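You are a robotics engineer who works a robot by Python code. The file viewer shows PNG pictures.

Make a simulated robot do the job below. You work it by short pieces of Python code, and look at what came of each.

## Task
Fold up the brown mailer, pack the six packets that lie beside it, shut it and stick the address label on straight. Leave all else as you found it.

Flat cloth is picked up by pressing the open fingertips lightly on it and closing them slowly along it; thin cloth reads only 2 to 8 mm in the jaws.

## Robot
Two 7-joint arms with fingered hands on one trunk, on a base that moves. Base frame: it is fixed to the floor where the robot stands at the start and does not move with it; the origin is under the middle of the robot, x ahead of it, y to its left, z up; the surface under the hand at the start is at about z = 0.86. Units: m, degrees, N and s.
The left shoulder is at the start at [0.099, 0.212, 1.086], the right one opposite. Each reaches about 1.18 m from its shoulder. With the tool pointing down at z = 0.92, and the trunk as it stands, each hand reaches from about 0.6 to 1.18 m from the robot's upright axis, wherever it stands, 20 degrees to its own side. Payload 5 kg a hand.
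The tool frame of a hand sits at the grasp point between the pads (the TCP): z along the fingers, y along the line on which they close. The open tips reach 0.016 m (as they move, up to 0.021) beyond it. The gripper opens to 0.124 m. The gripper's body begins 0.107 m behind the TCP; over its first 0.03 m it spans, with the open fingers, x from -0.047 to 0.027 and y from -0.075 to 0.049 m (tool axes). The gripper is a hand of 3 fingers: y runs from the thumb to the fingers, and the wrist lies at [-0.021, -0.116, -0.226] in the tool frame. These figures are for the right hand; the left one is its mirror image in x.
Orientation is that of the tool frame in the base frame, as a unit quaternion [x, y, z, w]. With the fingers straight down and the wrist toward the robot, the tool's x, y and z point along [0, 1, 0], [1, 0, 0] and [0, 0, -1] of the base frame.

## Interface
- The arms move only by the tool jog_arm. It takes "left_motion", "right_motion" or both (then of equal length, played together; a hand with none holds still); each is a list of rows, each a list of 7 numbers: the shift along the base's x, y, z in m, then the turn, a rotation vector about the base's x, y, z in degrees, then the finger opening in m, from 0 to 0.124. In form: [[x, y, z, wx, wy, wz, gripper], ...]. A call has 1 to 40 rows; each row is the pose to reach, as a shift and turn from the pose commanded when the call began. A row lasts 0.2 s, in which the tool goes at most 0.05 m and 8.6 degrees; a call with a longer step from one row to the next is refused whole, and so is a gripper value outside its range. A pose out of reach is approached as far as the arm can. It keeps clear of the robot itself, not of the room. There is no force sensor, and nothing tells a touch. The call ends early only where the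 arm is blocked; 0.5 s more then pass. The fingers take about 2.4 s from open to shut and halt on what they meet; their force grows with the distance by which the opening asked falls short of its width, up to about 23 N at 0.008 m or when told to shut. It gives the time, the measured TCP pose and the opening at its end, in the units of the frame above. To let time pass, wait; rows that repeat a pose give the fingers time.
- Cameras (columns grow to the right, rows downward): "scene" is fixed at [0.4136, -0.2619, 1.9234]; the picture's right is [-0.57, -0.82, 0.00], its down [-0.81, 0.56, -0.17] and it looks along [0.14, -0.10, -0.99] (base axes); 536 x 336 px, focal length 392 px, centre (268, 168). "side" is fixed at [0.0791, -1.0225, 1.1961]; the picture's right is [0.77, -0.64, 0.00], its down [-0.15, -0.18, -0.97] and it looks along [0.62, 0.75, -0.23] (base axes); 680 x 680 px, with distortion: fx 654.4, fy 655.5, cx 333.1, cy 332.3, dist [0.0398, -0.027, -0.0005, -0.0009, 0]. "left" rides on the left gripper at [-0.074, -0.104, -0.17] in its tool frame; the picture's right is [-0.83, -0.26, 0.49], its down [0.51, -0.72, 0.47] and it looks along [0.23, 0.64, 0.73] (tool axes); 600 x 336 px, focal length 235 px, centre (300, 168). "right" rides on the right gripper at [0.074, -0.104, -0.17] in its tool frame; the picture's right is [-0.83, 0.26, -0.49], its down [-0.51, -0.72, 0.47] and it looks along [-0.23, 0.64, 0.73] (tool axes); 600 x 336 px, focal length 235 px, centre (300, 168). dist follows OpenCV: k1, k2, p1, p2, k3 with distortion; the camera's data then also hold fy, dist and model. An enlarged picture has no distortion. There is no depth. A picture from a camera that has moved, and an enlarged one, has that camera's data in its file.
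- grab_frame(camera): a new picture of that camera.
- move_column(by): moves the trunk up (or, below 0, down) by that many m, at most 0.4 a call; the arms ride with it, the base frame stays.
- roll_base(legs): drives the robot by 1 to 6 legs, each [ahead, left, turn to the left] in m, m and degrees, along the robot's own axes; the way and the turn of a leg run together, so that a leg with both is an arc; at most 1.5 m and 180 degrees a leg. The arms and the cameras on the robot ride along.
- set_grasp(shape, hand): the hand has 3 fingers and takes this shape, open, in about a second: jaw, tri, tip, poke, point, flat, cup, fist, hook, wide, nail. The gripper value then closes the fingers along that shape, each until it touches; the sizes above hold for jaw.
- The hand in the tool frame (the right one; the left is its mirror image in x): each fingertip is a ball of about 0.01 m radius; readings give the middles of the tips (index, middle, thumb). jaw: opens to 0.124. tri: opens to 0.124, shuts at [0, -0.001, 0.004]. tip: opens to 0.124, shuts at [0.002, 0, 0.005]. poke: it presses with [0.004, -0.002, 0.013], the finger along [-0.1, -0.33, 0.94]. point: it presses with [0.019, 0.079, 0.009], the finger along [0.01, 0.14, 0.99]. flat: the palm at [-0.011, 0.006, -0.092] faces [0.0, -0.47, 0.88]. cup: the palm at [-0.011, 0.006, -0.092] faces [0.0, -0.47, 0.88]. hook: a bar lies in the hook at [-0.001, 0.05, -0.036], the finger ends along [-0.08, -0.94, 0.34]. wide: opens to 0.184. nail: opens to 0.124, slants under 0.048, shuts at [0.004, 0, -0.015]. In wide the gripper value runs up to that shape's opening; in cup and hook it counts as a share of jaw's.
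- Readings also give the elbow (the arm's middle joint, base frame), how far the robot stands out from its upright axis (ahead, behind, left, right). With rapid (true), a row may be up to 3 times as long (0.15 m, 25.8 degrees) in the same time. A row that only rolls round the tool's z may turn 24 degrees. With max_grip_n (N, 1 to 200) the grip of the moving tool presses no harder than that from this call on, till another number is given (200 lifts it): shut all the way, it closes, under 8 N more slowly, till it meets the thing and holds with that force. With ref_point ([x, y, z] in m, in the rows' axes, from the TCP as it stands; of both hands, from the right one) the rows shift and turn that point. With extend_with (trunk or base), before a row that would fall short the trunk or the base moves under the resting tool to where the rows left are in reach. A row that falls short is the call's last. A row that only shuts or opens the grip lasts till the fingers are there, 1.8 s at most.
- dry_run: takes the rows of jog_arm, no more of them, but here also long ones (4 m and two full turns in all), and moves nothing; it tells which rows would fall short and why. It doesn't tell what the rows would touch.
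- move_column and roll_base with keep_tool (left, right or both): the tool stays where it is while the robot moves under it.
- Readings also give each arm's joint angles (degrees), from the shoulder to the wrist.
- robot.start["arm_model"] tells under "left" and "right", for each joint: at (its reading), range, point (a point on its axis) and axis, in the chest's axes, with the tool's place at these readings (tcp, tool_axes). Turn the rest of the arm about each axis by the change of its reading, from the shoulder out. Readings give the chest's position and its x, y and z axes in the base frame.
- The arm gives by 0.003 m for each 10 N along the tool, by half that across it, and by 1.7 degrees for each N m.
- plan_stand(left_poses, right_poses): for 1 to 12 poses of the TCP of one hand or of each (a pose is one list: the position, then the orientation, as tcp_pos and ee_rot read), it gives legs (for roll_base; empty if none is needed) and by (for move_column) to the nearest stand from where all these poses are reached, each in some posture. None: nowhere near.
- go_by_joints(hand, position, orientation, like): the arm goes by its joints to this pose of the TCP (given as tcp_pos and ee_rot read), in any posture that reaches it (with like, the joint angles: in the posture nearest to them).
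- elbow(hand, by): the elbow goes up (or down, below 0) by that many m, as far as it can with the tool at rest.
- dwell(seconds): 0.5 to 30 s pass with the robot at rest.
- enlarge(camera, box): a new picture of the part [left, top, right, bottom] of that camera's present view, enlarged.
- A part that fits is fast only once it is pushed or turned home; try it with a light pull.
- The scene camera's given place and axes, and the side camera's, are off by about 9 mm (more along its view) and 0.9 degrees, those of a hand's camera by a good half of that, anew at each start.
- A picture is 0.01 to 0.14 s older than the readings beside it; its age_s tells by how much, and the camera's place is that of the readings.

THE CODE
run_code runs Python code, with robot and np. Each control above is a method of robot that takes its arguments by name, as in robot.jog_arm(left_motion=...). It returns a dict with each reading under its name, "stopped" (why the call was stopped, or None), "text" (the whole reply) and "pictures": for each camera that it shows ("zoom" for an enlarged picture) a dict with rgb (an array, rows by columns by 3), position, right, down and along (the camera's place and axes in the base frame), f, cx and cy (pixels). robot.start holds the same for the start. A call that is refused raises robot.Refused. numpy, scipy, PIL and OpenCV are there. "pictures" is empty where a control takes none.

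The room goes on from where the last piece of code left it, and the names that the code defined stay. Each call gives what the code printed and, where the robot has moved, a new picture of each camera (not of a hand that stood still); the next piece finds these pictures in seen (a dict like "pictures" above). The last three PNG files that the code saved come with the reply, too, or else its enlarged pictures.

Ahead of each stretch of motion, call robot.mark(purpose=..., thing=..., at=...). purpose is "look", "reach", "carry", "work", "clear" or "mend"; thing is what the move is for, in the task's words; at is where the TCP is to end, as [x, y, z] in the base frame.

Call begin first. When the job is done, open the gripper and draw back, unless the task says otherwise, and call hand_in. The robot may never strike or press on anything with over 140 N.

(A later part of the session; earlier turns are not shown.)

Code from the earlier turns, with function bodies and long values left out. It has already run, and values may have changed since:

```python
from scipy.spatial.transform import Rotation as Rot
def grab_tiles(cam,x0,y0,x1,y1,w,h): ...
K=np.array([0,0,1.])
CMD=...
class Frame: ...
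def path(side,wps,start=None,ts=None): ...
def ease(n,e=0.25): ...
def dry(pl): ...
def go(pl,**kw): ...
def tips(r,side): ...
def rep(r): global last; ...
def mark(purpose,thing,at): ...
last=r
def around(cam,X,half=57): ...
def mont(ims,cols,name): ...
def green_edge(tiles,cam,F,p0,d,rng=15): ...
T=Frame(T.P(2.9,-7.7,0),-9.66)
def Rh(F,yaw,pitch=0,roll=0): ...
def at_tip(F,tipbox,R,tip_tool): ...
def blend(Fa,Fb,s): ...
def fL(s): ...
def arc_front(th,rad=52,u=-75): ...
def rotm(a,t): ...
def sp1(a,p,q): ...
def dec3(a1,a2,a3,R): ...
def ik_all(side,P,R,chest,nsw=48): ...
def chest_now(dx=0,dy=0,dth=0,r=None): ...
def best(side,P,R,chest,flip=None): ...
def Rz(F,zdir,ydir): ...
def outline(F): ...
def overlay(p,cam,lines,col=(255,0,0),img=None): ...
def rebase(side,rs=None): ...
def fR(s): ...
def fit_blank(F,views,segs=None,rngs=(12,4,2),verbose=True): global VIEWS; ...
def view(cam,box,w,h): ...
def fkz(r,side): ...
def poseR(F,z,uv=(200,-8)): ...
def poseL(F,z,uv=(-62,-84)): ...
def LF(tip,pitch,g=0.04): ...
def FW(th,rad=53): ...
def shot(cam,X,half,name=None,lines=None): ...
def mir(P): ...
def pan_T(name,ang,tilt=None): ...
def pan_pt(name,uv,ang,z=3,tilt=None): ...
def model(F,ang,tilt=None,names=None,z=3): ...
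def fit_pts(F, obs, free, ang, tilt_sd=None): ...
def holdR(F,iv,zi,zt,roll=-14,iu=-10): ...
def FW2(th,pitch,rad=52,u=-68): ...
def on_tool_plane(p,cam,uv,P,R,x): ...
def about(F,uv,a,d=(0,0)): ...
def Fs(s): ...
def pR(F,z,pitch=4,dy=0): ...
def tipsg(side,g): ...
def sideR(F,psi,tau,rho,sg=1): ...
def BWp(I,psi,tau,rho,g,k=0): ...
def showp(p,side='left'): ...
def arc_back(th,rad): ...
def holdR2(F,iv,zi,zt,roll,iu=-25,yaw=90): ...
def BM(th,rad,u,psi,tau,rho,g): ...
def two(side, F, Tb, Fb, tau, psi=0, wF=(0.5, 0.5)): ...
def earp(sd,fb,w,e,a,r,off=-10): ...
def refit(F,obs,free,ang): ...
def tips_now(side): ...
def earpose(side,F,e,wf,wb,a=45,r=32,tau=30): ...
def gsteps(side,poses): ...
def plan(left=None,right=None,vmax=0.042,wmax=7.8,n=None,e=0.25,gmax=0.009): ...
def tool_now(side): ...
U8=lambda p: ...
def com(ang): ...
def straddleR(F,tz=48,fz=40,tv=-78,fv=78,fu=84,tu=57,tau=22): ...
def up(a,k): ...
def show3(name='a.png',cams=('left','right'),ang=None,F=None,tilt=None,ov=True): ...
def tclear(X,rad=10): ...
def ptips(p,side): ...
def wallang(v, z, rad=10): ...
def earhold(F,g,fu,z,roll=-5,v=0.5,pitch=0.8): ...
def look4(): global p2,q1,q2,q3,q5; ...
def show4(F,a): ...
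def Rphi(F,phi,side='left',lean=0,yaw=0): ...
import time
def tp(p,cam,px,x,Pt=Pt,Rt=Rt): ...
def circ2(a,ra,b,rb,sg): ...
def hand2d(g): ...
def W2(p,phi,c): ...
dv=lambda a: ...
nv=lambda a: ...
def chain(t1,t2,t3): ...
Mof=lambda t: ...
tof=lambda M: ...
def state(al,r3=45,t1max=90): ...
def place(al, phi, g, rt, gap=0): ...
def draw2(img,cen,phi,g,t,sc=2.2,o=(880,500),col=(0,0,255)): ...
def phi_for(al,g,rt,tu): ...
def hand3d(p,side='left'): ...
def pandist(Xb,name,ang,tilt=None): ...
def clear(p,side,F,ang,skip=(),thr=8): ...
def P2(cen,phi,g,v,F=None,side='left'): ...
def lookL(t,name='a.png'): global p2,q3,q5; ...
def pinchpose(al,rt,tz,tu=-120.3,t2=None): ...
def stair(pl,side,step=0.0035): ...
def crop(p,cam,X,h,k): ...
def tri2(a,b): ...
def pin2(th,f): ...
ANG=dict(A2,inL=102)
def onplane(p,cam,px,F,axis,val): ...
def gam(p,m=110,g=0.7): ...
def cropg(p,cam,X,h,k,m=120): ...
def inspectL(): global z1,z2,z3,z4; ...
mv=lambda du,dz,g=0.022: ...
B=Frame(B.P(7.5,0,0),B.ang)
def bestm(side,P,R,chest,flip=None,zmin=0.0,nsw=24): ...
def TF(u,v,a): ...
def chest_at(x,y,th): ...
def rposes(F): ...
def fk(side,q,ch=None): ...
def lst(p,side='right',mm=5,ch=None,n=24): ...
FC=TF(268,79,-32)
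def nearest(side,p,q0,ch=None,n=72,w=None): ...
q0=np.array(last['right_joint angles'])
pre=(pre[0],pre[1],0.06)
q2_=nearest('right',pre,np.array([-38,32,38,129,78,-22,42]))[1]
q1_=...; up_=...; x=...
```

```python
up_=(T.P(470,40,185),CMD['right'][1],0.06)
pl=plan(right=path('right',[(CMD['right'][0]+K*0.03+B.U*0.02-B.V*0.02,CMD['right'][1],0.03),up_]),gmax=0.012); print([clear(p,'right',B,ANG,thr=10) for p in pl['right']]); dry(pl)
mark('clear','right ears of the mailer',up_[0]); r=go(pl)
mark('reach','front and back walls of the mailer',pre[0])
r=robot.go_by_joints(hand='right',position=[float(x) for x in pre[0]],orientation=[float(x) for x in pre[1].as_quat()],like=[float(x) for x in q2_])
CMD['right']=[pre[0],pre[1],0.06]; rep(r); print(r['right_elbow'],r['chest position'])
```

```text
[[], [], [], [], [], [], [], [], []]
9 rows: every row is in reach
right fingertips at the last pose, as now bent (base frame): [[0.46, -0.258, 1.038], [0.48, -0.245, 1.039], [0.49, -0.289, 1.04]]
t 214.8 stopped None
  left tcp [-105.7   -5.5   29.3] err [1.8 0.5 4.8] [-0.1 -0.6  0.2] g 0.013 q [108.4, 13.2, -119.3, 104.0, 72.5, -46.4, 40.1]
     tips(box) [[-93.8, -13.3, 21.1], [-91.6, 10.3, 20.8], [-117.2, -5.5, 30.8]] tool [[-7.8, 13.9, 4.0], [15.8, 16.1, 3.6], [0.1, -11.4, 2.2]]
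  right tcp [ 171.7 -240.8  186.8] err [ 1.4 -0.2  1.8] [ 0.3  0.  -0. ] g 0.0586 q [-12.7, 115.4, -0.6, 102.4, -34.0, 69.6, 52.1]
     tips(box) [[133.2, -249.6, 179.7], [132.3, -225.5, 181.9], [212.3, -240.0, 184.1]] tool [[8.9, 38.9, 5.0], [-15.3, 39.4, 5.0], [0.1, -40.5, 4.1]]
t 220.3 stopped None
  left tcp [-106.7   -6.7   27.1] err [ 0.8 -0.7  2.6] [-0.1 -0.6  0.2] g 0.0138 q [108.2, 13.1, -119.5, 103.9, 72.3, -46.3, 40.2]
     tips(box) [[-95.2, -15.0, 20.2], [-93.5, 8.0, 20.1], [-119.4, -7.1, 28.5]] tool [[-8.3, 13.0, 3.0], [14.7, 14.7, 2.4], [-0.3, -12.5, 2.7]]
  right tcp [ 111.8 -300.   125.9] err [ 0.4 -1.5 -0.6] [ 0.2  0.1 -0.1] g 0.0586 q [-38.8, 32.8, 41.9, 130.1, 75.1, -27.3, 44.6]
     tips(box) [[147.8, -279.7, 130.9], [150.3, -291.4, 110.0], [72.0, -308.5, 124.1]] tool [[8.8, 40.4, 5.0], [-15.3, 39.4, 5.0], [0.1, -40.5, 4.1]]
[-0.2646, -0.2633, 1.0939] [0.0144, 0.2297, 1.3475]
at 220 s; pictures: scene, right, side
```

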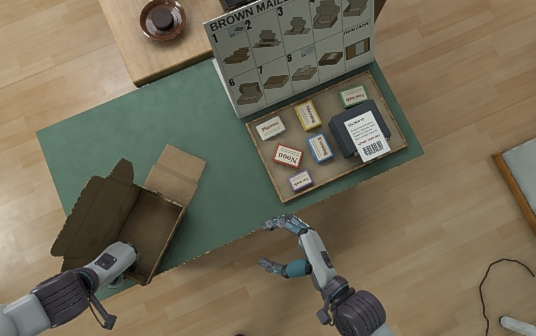

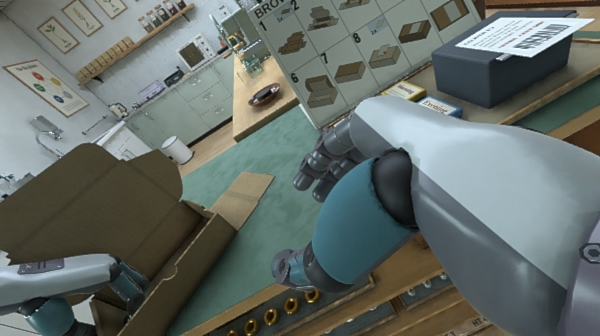

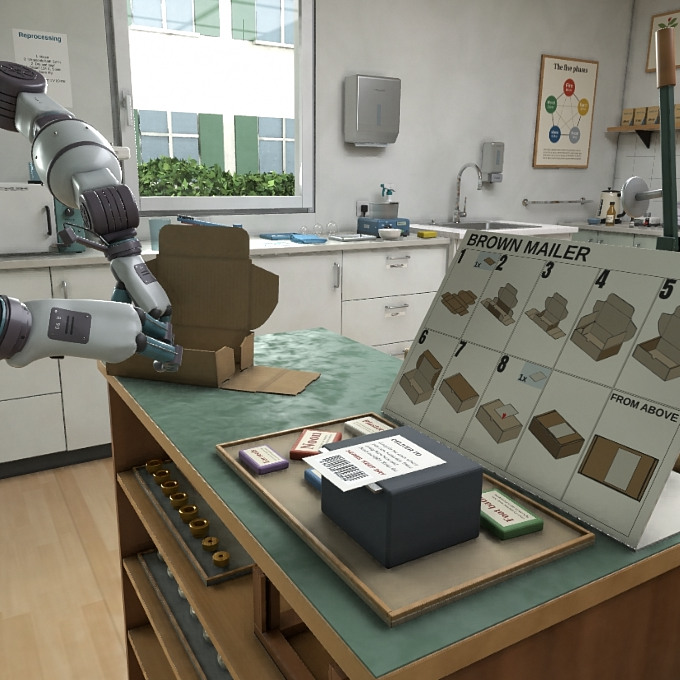

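```python
tray_scene2=grab_tiles('scene',240,60,430,210,90,56); tray_side2=grab_tiles('side',200,390,600,630,114,114); tray_right2=grab_tiles('right',380,0,600,125,100,56)
print(len(tray_scene2),len(tray_side2),len(tray_right2))
z1=around('scene',B.P(105,0,10),45); z2=around('scene',B.P(-101,-45,25),45); z3=around('scene',B.P(200,0,0),45)
a=dict(ANG,feR=91,beR=91,front=83.5,back=83.5,topL=74,inL=106)
mont([up(overlay(z,'scene',model(B,a),img=gam(z,170)),1.5) for z in (z1,z2,z3)],2,'a.png')
```

```text
9 12 9
at 220 s; pictures: a.png
```

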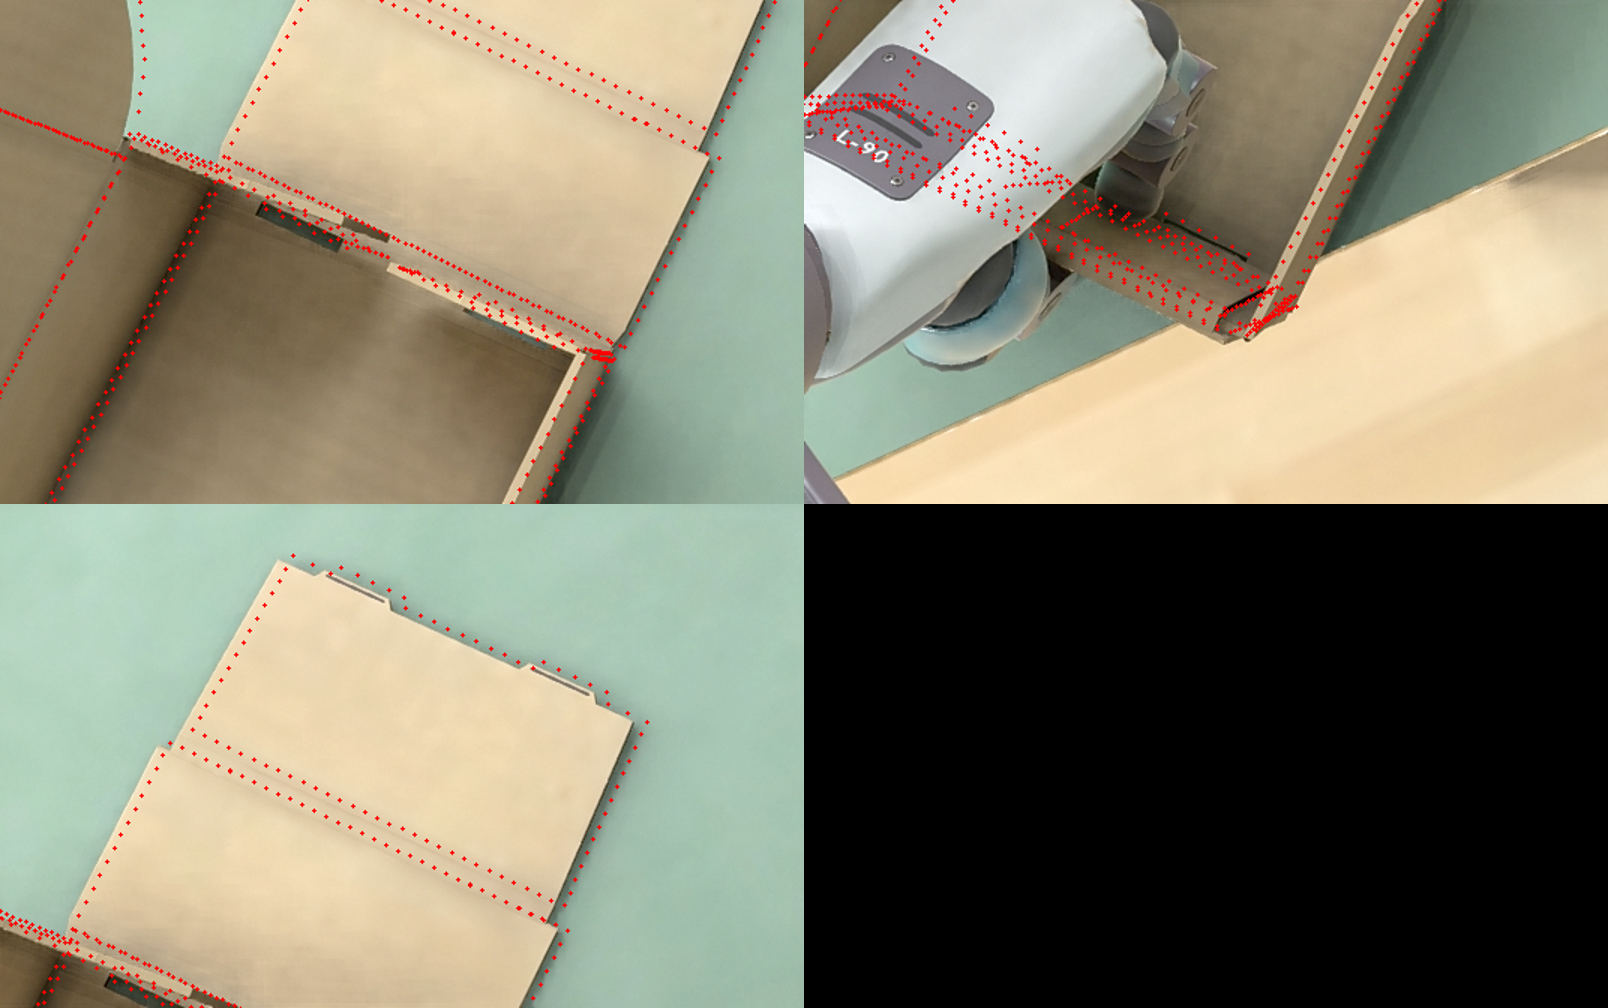

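```python
B=Frame(B.P(-1.8,1.2,0),B.ang+0.45); ANG=a
def carry(F0,F1,p0,piv=(-106,-5),dz=0):
    a0=F0.P(piv[0],piv[1],0); a1=F1.P(piv[0],piv[1],0)
    def Fs_(s):
        F=Frame(np.array([0,0,F0.o[2]]),F0.ang+(F1.ang-F0.ang)*s); return Frame(F.o+(a0+(a1-a0)*s)-F.P(piv[0],piv[1],0),F.ang)
    loc=F0.inv(p0[0]); Rl=F0.M.T@p0[1].as_matrix()
    return Fs_,lambda s:(Fs_(s).P(*loc)+K*dz*min(1,s*12),Rot.from_matrix(Fs_(s).M@Rl),p0[2])
print(B.inv(CMD['left'][0]))
Fs_,fl=carry(B,FC,CMD['left'],dz=0.0058)
pl=plan(left=fl,wmax=5.5,e=0.25)
print(max(T.inv(np.vstack(model(Fs_(s),ANG,names=['inR'])))[:,0].max() for s in np.linspace(0,1,40)))
print([clear(CMD['right'],'right',Fs_(s),ANG,thr=30) for s in np.linspace(0,1,10)])
d=dry(pl)
```

```text
[-105.7533   -6.3696   24.5   ]
512.6197152450397
[[], [], [], [], [], [], [], [], [], []]
16 rows: every row is in reach
left fingertips at the last pose, as now bent (base frame): [[0.602, 0.004, 0.881], [0.619, -0.012, 0.881], [0.624, 0.016, 0.891]]
at 220 s; pictures: scene, side
```

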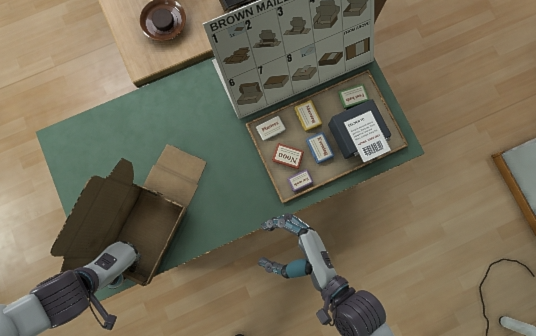

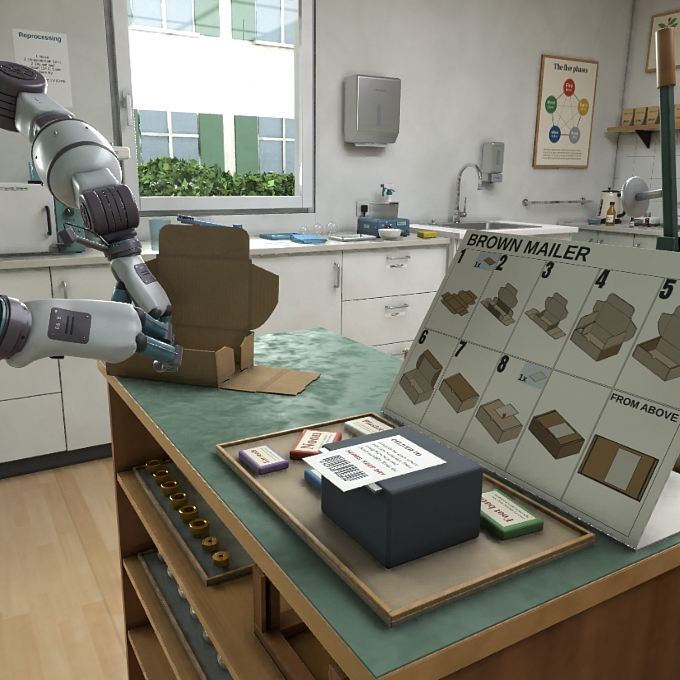

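```python
pre2=two('right',FC,(195,-94,72),(195,92,68),26)
pl=plan(left=fl,right=path('right',[pre2]),wmax=5.5,e=0.25,n=17,gmax=0.009)
print([c for c in [clear(p,'right',Fs_(s),ANG,thr=20) for p,s in zip(pl['right'],ease(len(pl['right']),0.25))] if c])
e_=pl['left'][-1]; pl['left']+=[(e_[0]-K*0.003,e_[1],0.0),(e_[0]-K*0.006,e_[1],0.0)]; pl['right']+=[pl['right'][-1]]*2
dry(pl); mark('carry','brown mailer',e_[0]); B=FC; r=go(pl)
z1=around('scene',B.P(105,0,10),45); z2=around('scene',B.P(-90,-45,25),45); z3=around('scene',B.P(200,0,0),45); z4=around('right',B.P(0,0,20),200)
mont([up(overlay(z,c,model(B,ANG),img=gam(z,170)),1.4) for z,c in ((z1,'scene'),(z2,'scene'),(z3,'scene'),(z4,'right'))],2,'a.png')
```

```text
[]
19 rows: every row is in reach
left fingertips at the last pose, as now bent (base frame): [[0.602, 0.004, 0.875], [0.619, -0.012, 0.875], [0.624, 0.016, 0.885]]
right fingertips at the last pose, as now bent (base frame): [[0.463, -0.236, 0.931], [0.456, -0.244, 0.91], [0.399, -0.185, 0.924]]
t 224.6 stopped None
  left tcp [-106.3   -5.9   27.4] err [-0.6  0.5  3.1] [-0.  -0.2  0.4] g 0.0121 q [97.6, 0.9, -106.0, 73.6, 104.3, -63.7, -64.1]
     tips(box) [[-95.0, -14.2, 20.4], [-94.7, 9.1, 21.0], [-119.4, -6.4, 29.3]] tool [[-8.3, 13.0, 3.0], [15.0, 13.1, 2.3], [-0.5, -13.0, 2.4]]
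  right tcp [185.    0.5  66.7] err [-0.   0.1 -0.5] [-0.1  0.1  0.1] g 0.1662 q [-32.4, 31.6, 30.5, 124.9, 73.7, -21.3, 40.6]
     tips(box) [[191.6, 92.9, 78.5], [199.6, 92.9, 56.9], [195.1, -93.3, 71.6]] tool [[7.8, 92.4, -11.2], [-15.1, 92.4, -9.0], [0.0, -93.8, -11.1]]
at 225 s; pictures: scene, right, left, side, a.png
```

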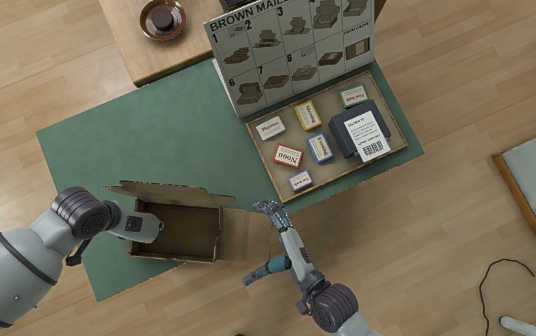

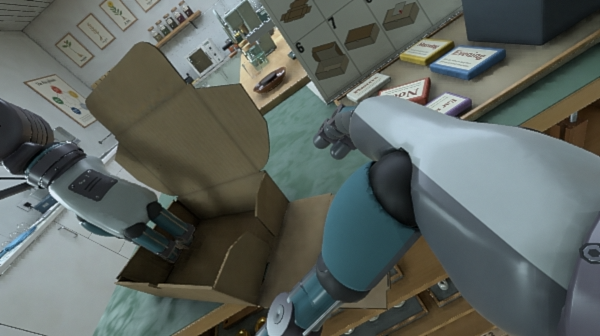

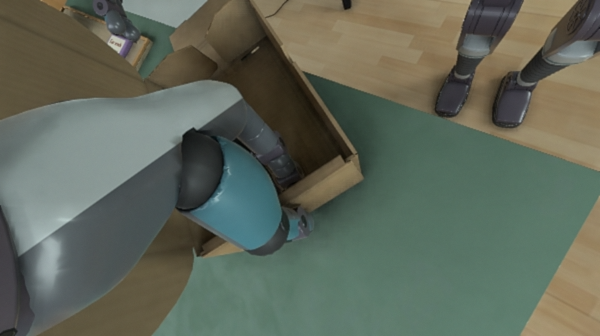

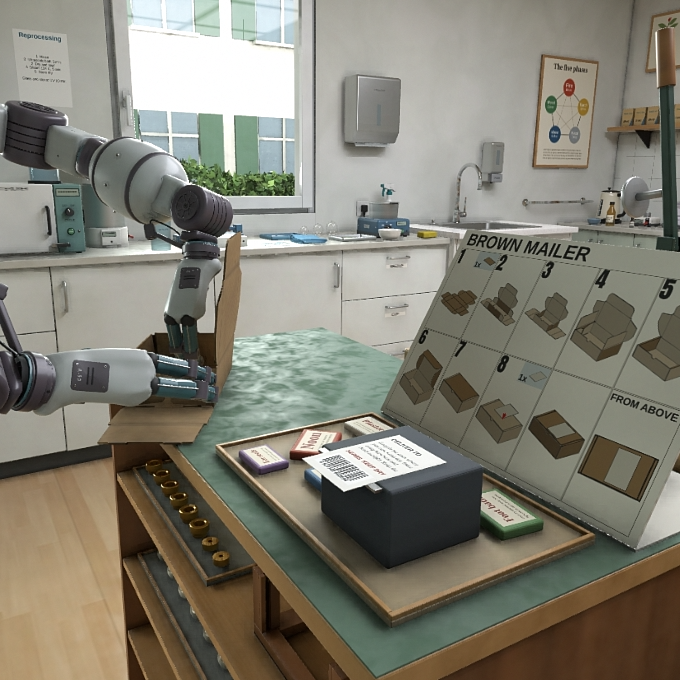

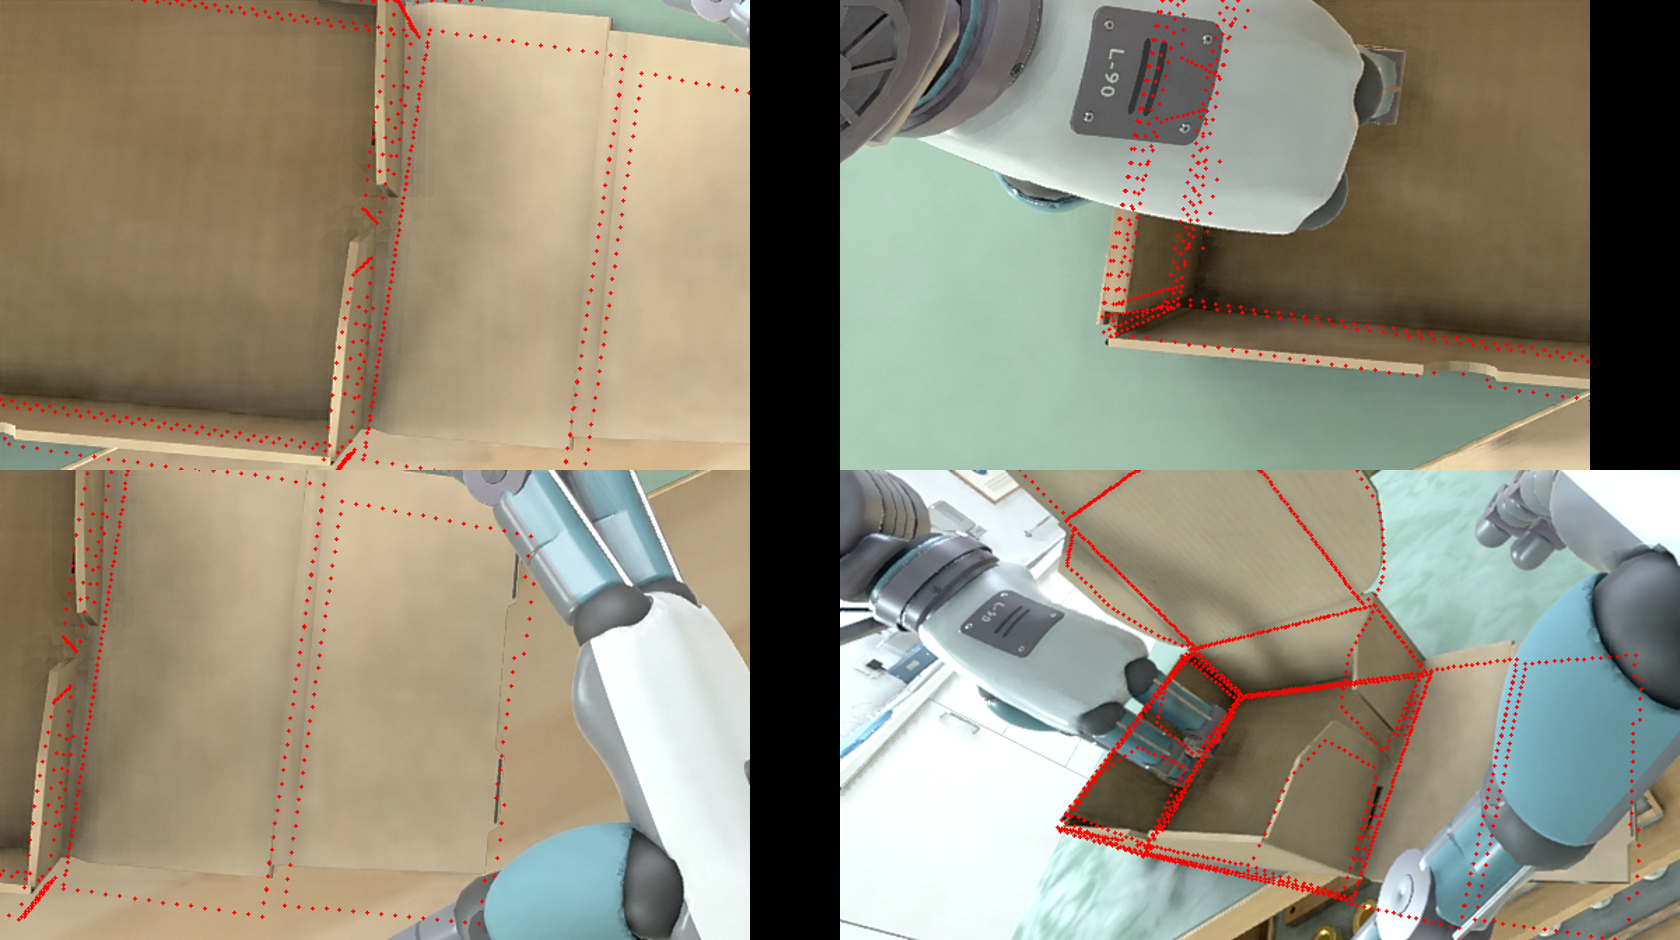

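```python
k=1.4
obs=[('scene',z1,'outR',(172.8,68.3),3,(610/k,17/k)),('scene',z1,'outR',(172.8,-68.3),3,(570/k,449/k)),('scene',z1,'outR',(109.3,-68.3),3,(364/k,430/k)),('scene',z1,'front',(106,-130.7),0,(333/k,465/k)),
('scene',z1,'feR',(168.7,-112.3),1.5,(355/k,242/k)),('scene',z1,'beR',(168.7,112.3),1.5,(381/k,183/k)),
('scene',z2,'front',(-106,-130.7),0,((1108-840)/k,346/k)),('scene',z2,'outL',(-172.8,-68.3),0,((1097-840)/k,323/k)),
('scene',z3,'inR',(241,-61.2),3,(486/k,(872-470)/k)),
('right',z4,'front',(-106,-130.7),0,((1058-840)/k,(827-470)/k)),('right',z4,'back',(106,130.7),0,((1376-840)/k,(592-470)/k)),('right',z4,'outR',(172.8,68.3),3,((1512-840)/k,(641-470)/k)),('right',z4,'feR',(144,-125.7),1.5,((1303-840)/k,(748-470)/k))]
B,ANG=refit(B,obs,['front','back','feR','beR'],ANG)
print(B.inv(tips(last,'left')).round(1))
z5=around('right',B.P(-101,-35,3),50); z6=around('right',B.P(-104,-64,62),50); z7=around('scene',B.P(-101,-45,25),45)
mont([cropg(z5,'right',B.P(-101,-35,3),120,2.5),cropg(z6,'right',B.P(-104,-64,62),100,3),cropg(z7,'scene',B.P(-101,-45,25),100,3)],2,'a.png')
```

```text
{'front': 86.0, 'back': 83.6, 'feR': 91.4, 'beR': 86.1} tilt [-2.5  4.1  0.  -0.  -0.   2.8] res [ 0.5 -0.4  0.2 -0.4  2.2  0.  -0.2 -2.   0.6 -1.9  0.  -1.1 -0.1 -2.6 -0.5 -0.8  0.4  0.  -1.   2.1 -1.1  0.7  0.1  1.6 -0.5  4.7]
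at T [268.1  83.8   0. ] -29.16
[[ -93.3  -13.7   20.4]
 [ -91.9    9.6   21. ]
 [-117.3   -4.7   29.3]]
right 184 52 2.5
right 202 72 3
scene 173 71 3
at 225 s; pictures: a.png
```

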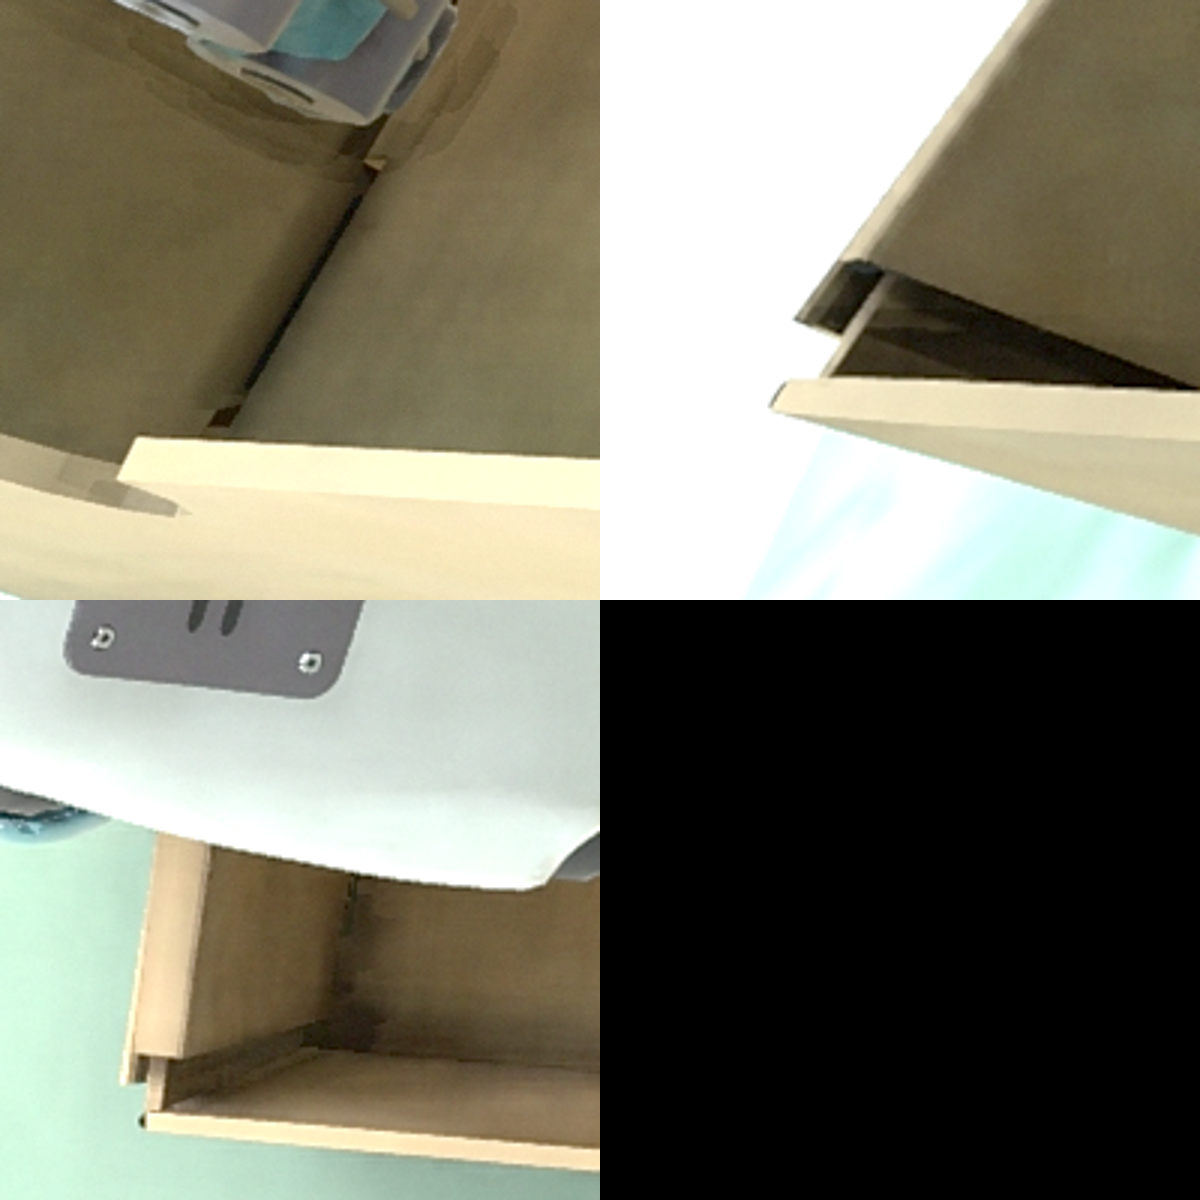

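```python
ANG.update(front=82.5,back=83,feR=91,beR=88)
SA=two('right',B,(94,-95,42),(91,90,35),24); SB=two('right',B,(96,-80,40),(92,76,32),22)
pl=plan(right=path('right',[two('right',B,(135,-95,50),(132,91,44),25),SA],ts=[4,8]),n=8,e=0.25)
for p in pl['right']: print(round(p[2],3),clear(p,'right',B,ANG,thr=6))
print(SA[2],SB[2],B.inv(SA[0]),B.inv(SB[0]))
f=path('right',[SB],start=SA); rows=[(f(s)[0],f(s)[1],g) for s,g in zip((0.1,0.25,0.4,0.55,0.7,0.85,1,1,1,1),(0.157,0.15,0.143,0.137,0.133,0.133,0.133,0.133,0.133,0.133))]
pl['right']+=rows; dry(pl); mark('work','front and back walls of the mailer',SB[0]); r=go(pl,max_grip_n=14); time.sleep(1.5); tool_now('right')
def inspectL2():
    global z5,z6,z7,z8
    z5=around('right',B.P(-101,-35,3),50); z6=around('right',B.P(-104,-64,62),50); z7=around('scene',B.P(-101,-45,25),45); z8=around('scene',B.P(100,0,25),50)
    mont([cropg(z5,'right',B.P(-101,-35,3),120,2.5),cropg(z6,'right',B.P(-104,-64,62),100,3),cropg(z7,'scene',B.P(-101,-45,25),100,3),up(gam(z8,170),1.1)],2,'a.png')
inspectL2()
```

```text
0.166 []
0.166 []
0.166 []
0.166 []
0.166 []
0.165 []
0.165 ['ix-back 6']
0.165 ['ix-back 5']
0.16480337657652386 0.13614622292851425 [82.7703 -1.352  36.2151] [93.7826 -0.9629 37.8782]
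18 rows: every row is in reach
right fingertips at the last pose, as now bent (base frame): [[0.564, -0.212, 0.905], [0.559, -0.217, 0.884], [0.415, -0.101, 0.903]]
t 228.7 stopped None
  left tcp [-104.5   -4.7   27.4] err [-0.8  0.7  3.1] [ 0.1 -0.1  0.4] g 0.0121 q [97.6, 0.9, -106.0, 73.5, 104.3, -63.7, -64.2]
     tips(box) [[-93.6, -13.5, 20.3], [-92.1, 9.7, 21.0], [-117.5, -3.5, 28.7]] tool [[-8.3, 13.0, 3.0], [15.0, 13.1, 2.3], [0.5, -12.7, 3.0]]
  right tcp [96.6 -0.7 37.8] err [ 2.9  0.3 -0.1] [0.2 0.  0.4] g 0.1415 q [-20.5, 32.1, 18.7, 119.9, 70.4, -20.9, 41.5]
     tips(box) [[90.2, 74.4, 44.3], [100.3, 75.4, 21.2], [100.4, -77.5, 40.3]] tool [[9.1, 75.1, 1.3], [-16.1, 76.3, 0.5], [0.2, -76.9, -2.1]]
[[9.0, 75.0, 1.0], [-15.0, 76.0, -0.0], [0.0, -77.0, -2.0]] 0.133 [[88.0, 74.0, 44.0], [98.0, 74.0, 23.0], [97.0, -78.0, 41.0]]
right 184 51 2.5
right 200 73 3
scene 173 71 3
at 229 s; pictures: scene, right, side, a.png
```

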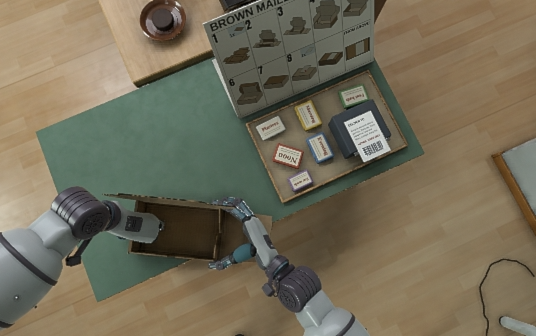

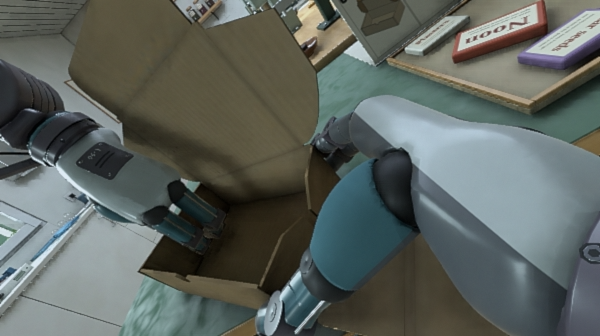

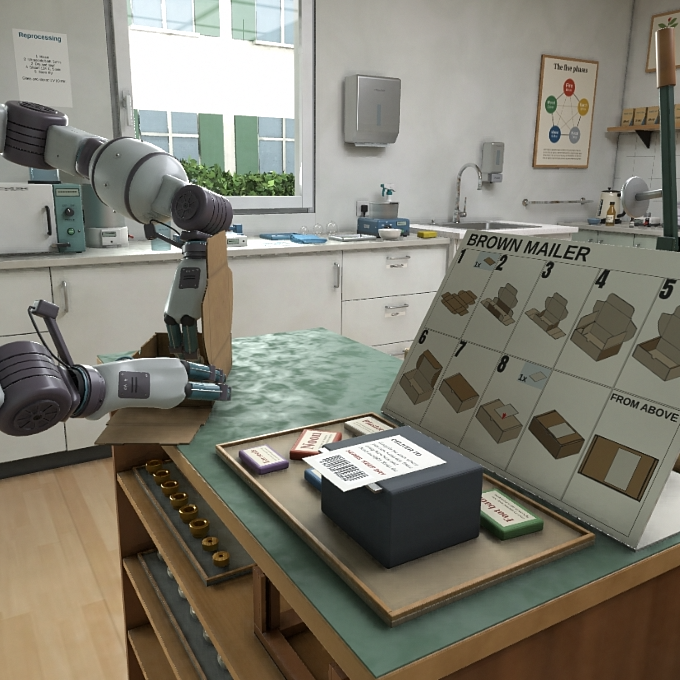

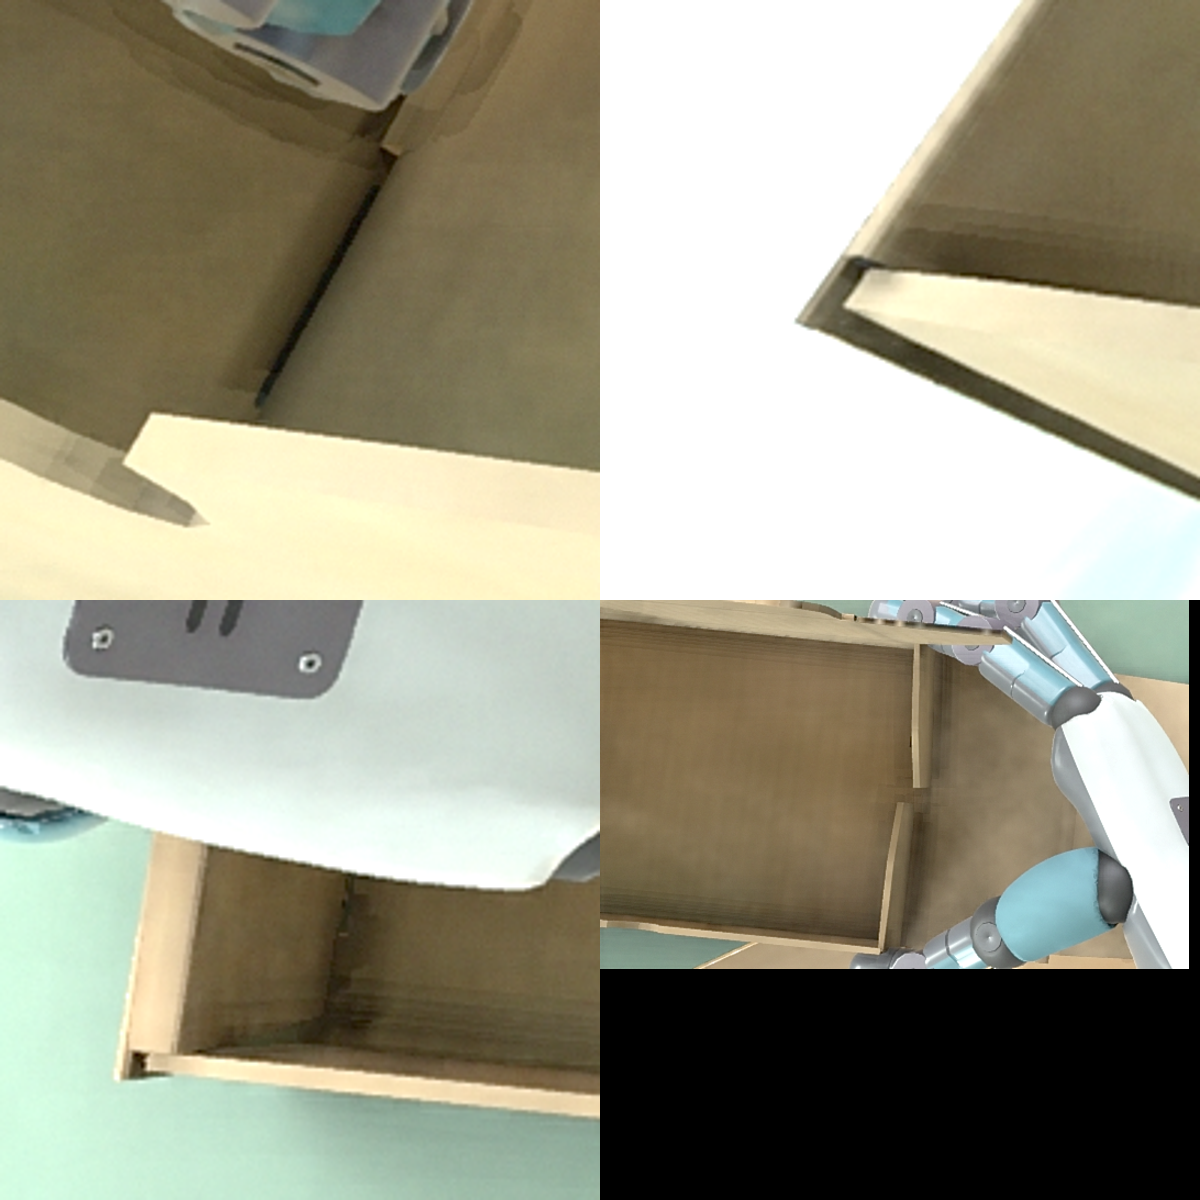

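```python
p0=CMD['left']; pr=CMD['right']
def pressL(dz,dphi): return (p0[0]-K*dz/1000,Rot.from_rotvec(np.radians(dphi)*B.V)*p0[1],0.0)
t=pressL(0,3); print(B.inv(ptips(p0,'left')).round(1),B.inv(ptips(t,'left')).round(1))
pl={'left':[pressL(0,0),pressL(2.5,1),pressL(5,2),pressL(7.5,3),pressL(7.5,3)],'right':[(pr[0],pr[1],0.1445)]*5}
dry(pl); mark('work','left inner wall of the mailer',pl['left'][-1][0]); r=go(pl); time.sleep(0.5); inspectL2()
```

```text
[[ -96.3  -13.8   16.3]
 [ -94.9   10.2   16.3]
 [-115.4   -4.7   24.1]] [[ -96.7  -13.8   15.9]
 [ -95.4   10.2   15.9]
 [-115.4   -4.7   24.7]]
5 rows: every row is in reach
left fingertips at the last pose, as now bent (base frame): [[0.602, 0.004, 0.867], [0.619, -0.011, 0.867], [0.624, 0.016, 0.877]]
right fingertips at the last pose, as now bent (base frame): [[0.557, -0.193, 0.902], [0.551, -0.201, 0.881], [0.433, -0.105, 0.899]]
t 230.2 stopped None
  left tcp [-103.7   -4.1   24.8] err [0.  1.2 8. ] [ 0.2 -1.   0.5] g 0.0139 q [98.1, 0.0, -106.9, 73.6, 102.8, -63.7, -62.3]
     tips(box) [[-94.0, -12.8, 17.7], [-91.5, 10.3, 18.5], [-116.8, -3.8, 26.1]] tool [[-8.2, 11.9, 3.0], [15.0, 13.0, 1.8], [-0.3, -12.7, 3.5]]
  right tcp [94.  -1.  38.8] err [ 0.3 -0.   0.9] [ 0.4  0.1 -0.1] g 0.1429 q [-20.2, 31.5, 18.7, 119.9, 69.5, -21.2, 41.9]
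     tips(box) [[90.2, 76.1, 46.0], [99.3, 76.1, 24.0], [96.7, -78.6, 40.7]] tool [[8.8, 77.0, -0.8], [-15.0, 77.2, -1.0], [0.1, -77.7, -1.5]]
right 180 48 2.5
right 200 69 3
scene 173 71 3
at 230 s; pictures: scene, side, a.png
```

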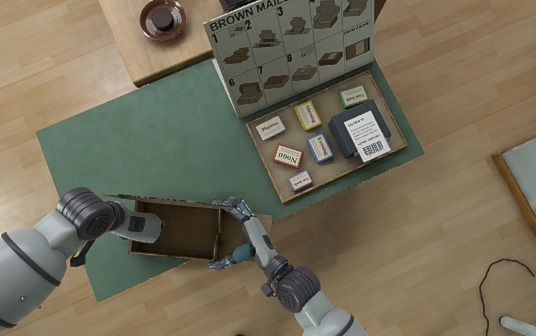

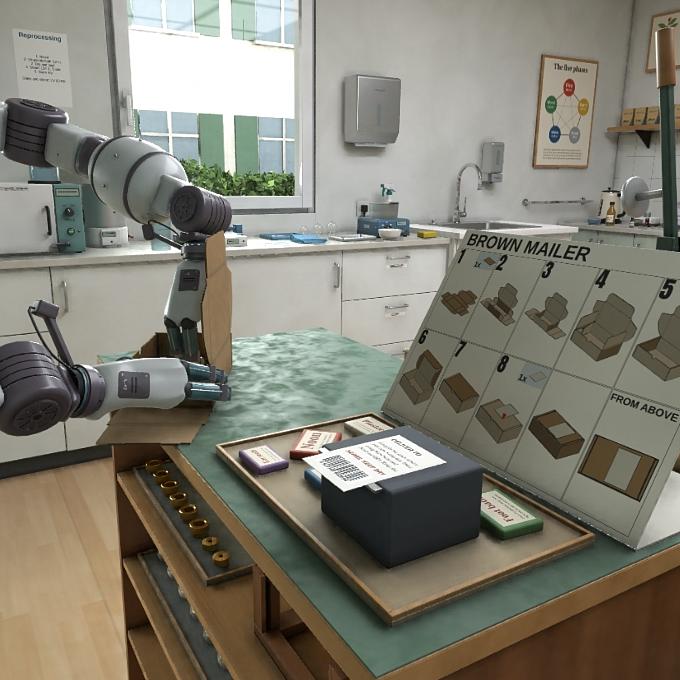

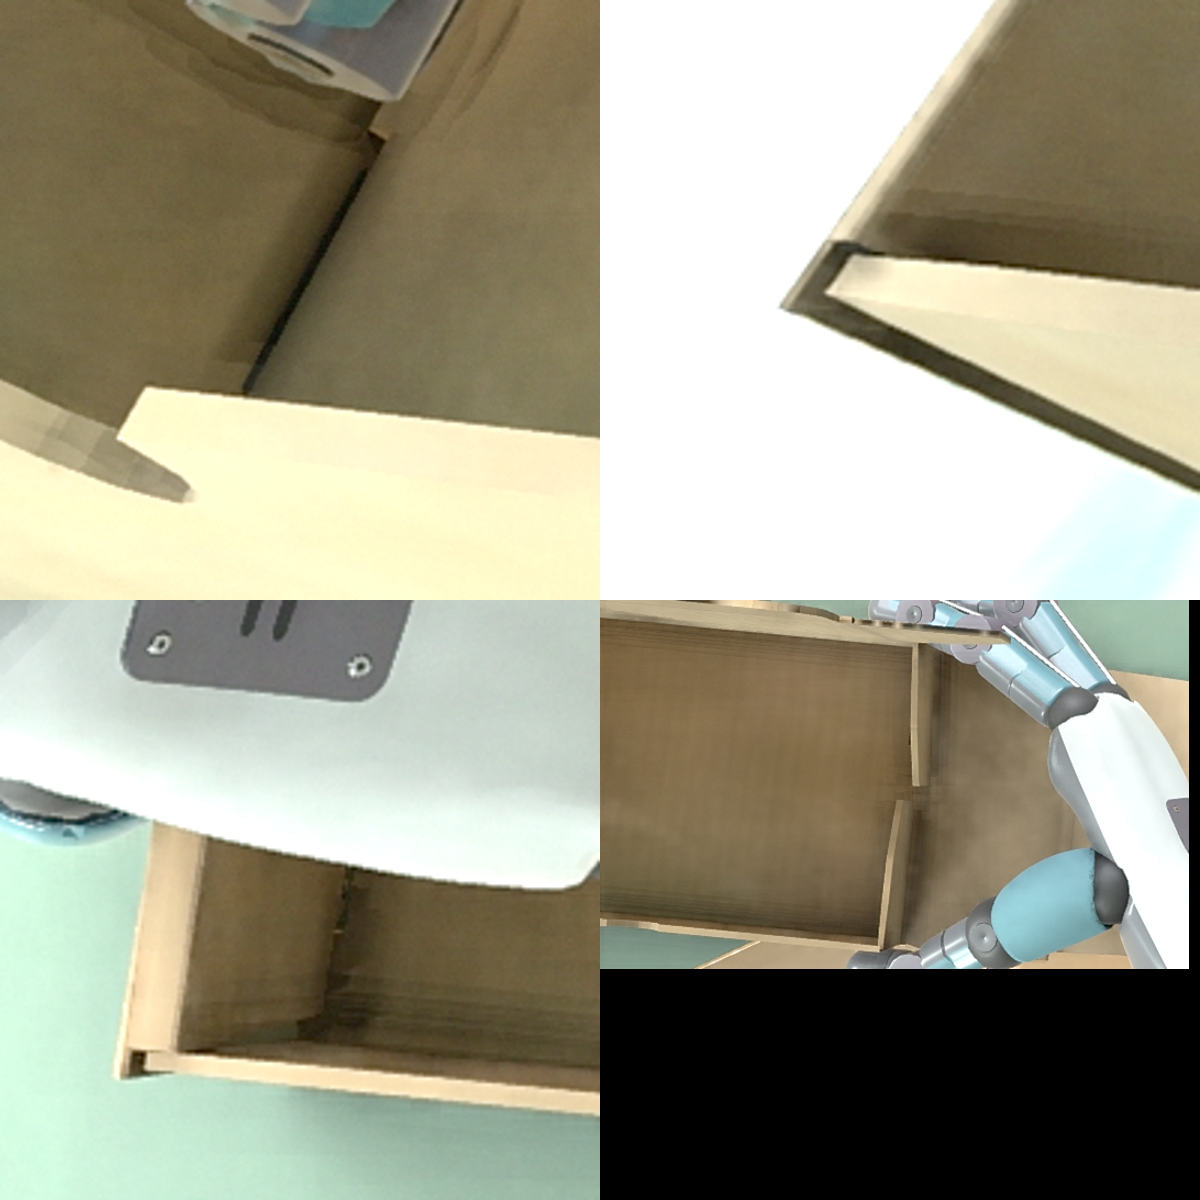

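```python
print(B.inv(last['left_tcp_pos']))
def tip2(u,z,phi,g,v=-4,F=None,side='left'):
    return P2(np.array([u,z])-W2(hand2d(g)['F'][3][0],phi,(0,0)),phi,g,v,F,side)
p0=CMD['left']; a0=(B.P(-104,-4.5,25),p0[1],0.028)
W_=[a0,(B.P(-104,-4.5,27),p0[1],0.028),P2((-105,52),-8,0.028,-4),tip2(-89,83,10,0.028),tip2(-101.5,84,20,0.028)]
pl=plan(left=path('left',W_,ts=[1.5,3,6,9.5,12]),n=12,e=0,gmax=0.05); pl['left']=[(p,R,0.028) for p,R,g in pl['left']]
for p in pl['left']: print(B.inv(p[0]).round(0),clear(p,'left',B,dict(ANG,front=90,back=90),skip=('feL','beL'),thr=5))
dry(pl); r=go(pl); time.sleep(0.3); inspectL2()
```

```text
[-103.6642   -4.1123   24.8   ]
[-104.   -5.   23.] ['md-base -3', 'md-table 0']
[-104.   -5.   26.] ['md-base -0', 'md-table 3']
[-104.   -5.   27.] ['md-base 1', 'md-table 4']
[-104.   -4.   32.] []
[-104.   -4.   42.] []
[-105.   -4.   52.] []
[-106.   -4.   63.] []
[-109.   -4.   75.] []
[-112.   -4.   83.] []
[-115.   -4.   84.] []
[-120.   -4.   83.] ['nail-topL 5', 'nail-inL 5']
[-126.   -4.   81.] ['nail-topL 2', 'nail-inL 3']
12 rows: every row is in reach
left fingertips at the last pose, as now bent (base frame): [[0.616, 0.019, 0.94], [0.634, 0.004, 0.941], [0.637, 0.032, 0.932]]
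t 233.1 stopped None
  left tcp [-126.7   -3.5   81.3] err [-1.2  0.5  0.6] [-0.3  0.1  0.4] g 0.0276 q [85.4, 10.3, -85.9, 64.5, 129.8, -72.3, -87.7]
     tips(box) [[-103.6, -11.1, 84.6], [-102.7, 12.4, 84.3], [-149.5, -3.5, 69.1]] tool [[-7.7, 22.8, 4.8], [15.8, 23.7, 5.3], [0.2, -25.6, 3.7]]
  right tcp [93.4  0.5 38.1] err [-0.4  1.4  0.2] [ 0.3  0.  -0. ] g 0.1434 q [-20.0, 31.4, 18.8, 120.1, 69.3, -21.4, 42.2]
     tips(box) [[89.5, 77.5, 45.2], [98.5, 77.5, 23.2], [98.2, -77.2, 38.5]] tool [[8.8, 77.0, -0.8], [-15.0, 77.2, -1.0], [-2.2, -77.7, -2.7]]
right 184 53 2.5
right 200 71 3
scene 173 71 3
at 233 s; pictures: scene, left, side, a.png
```

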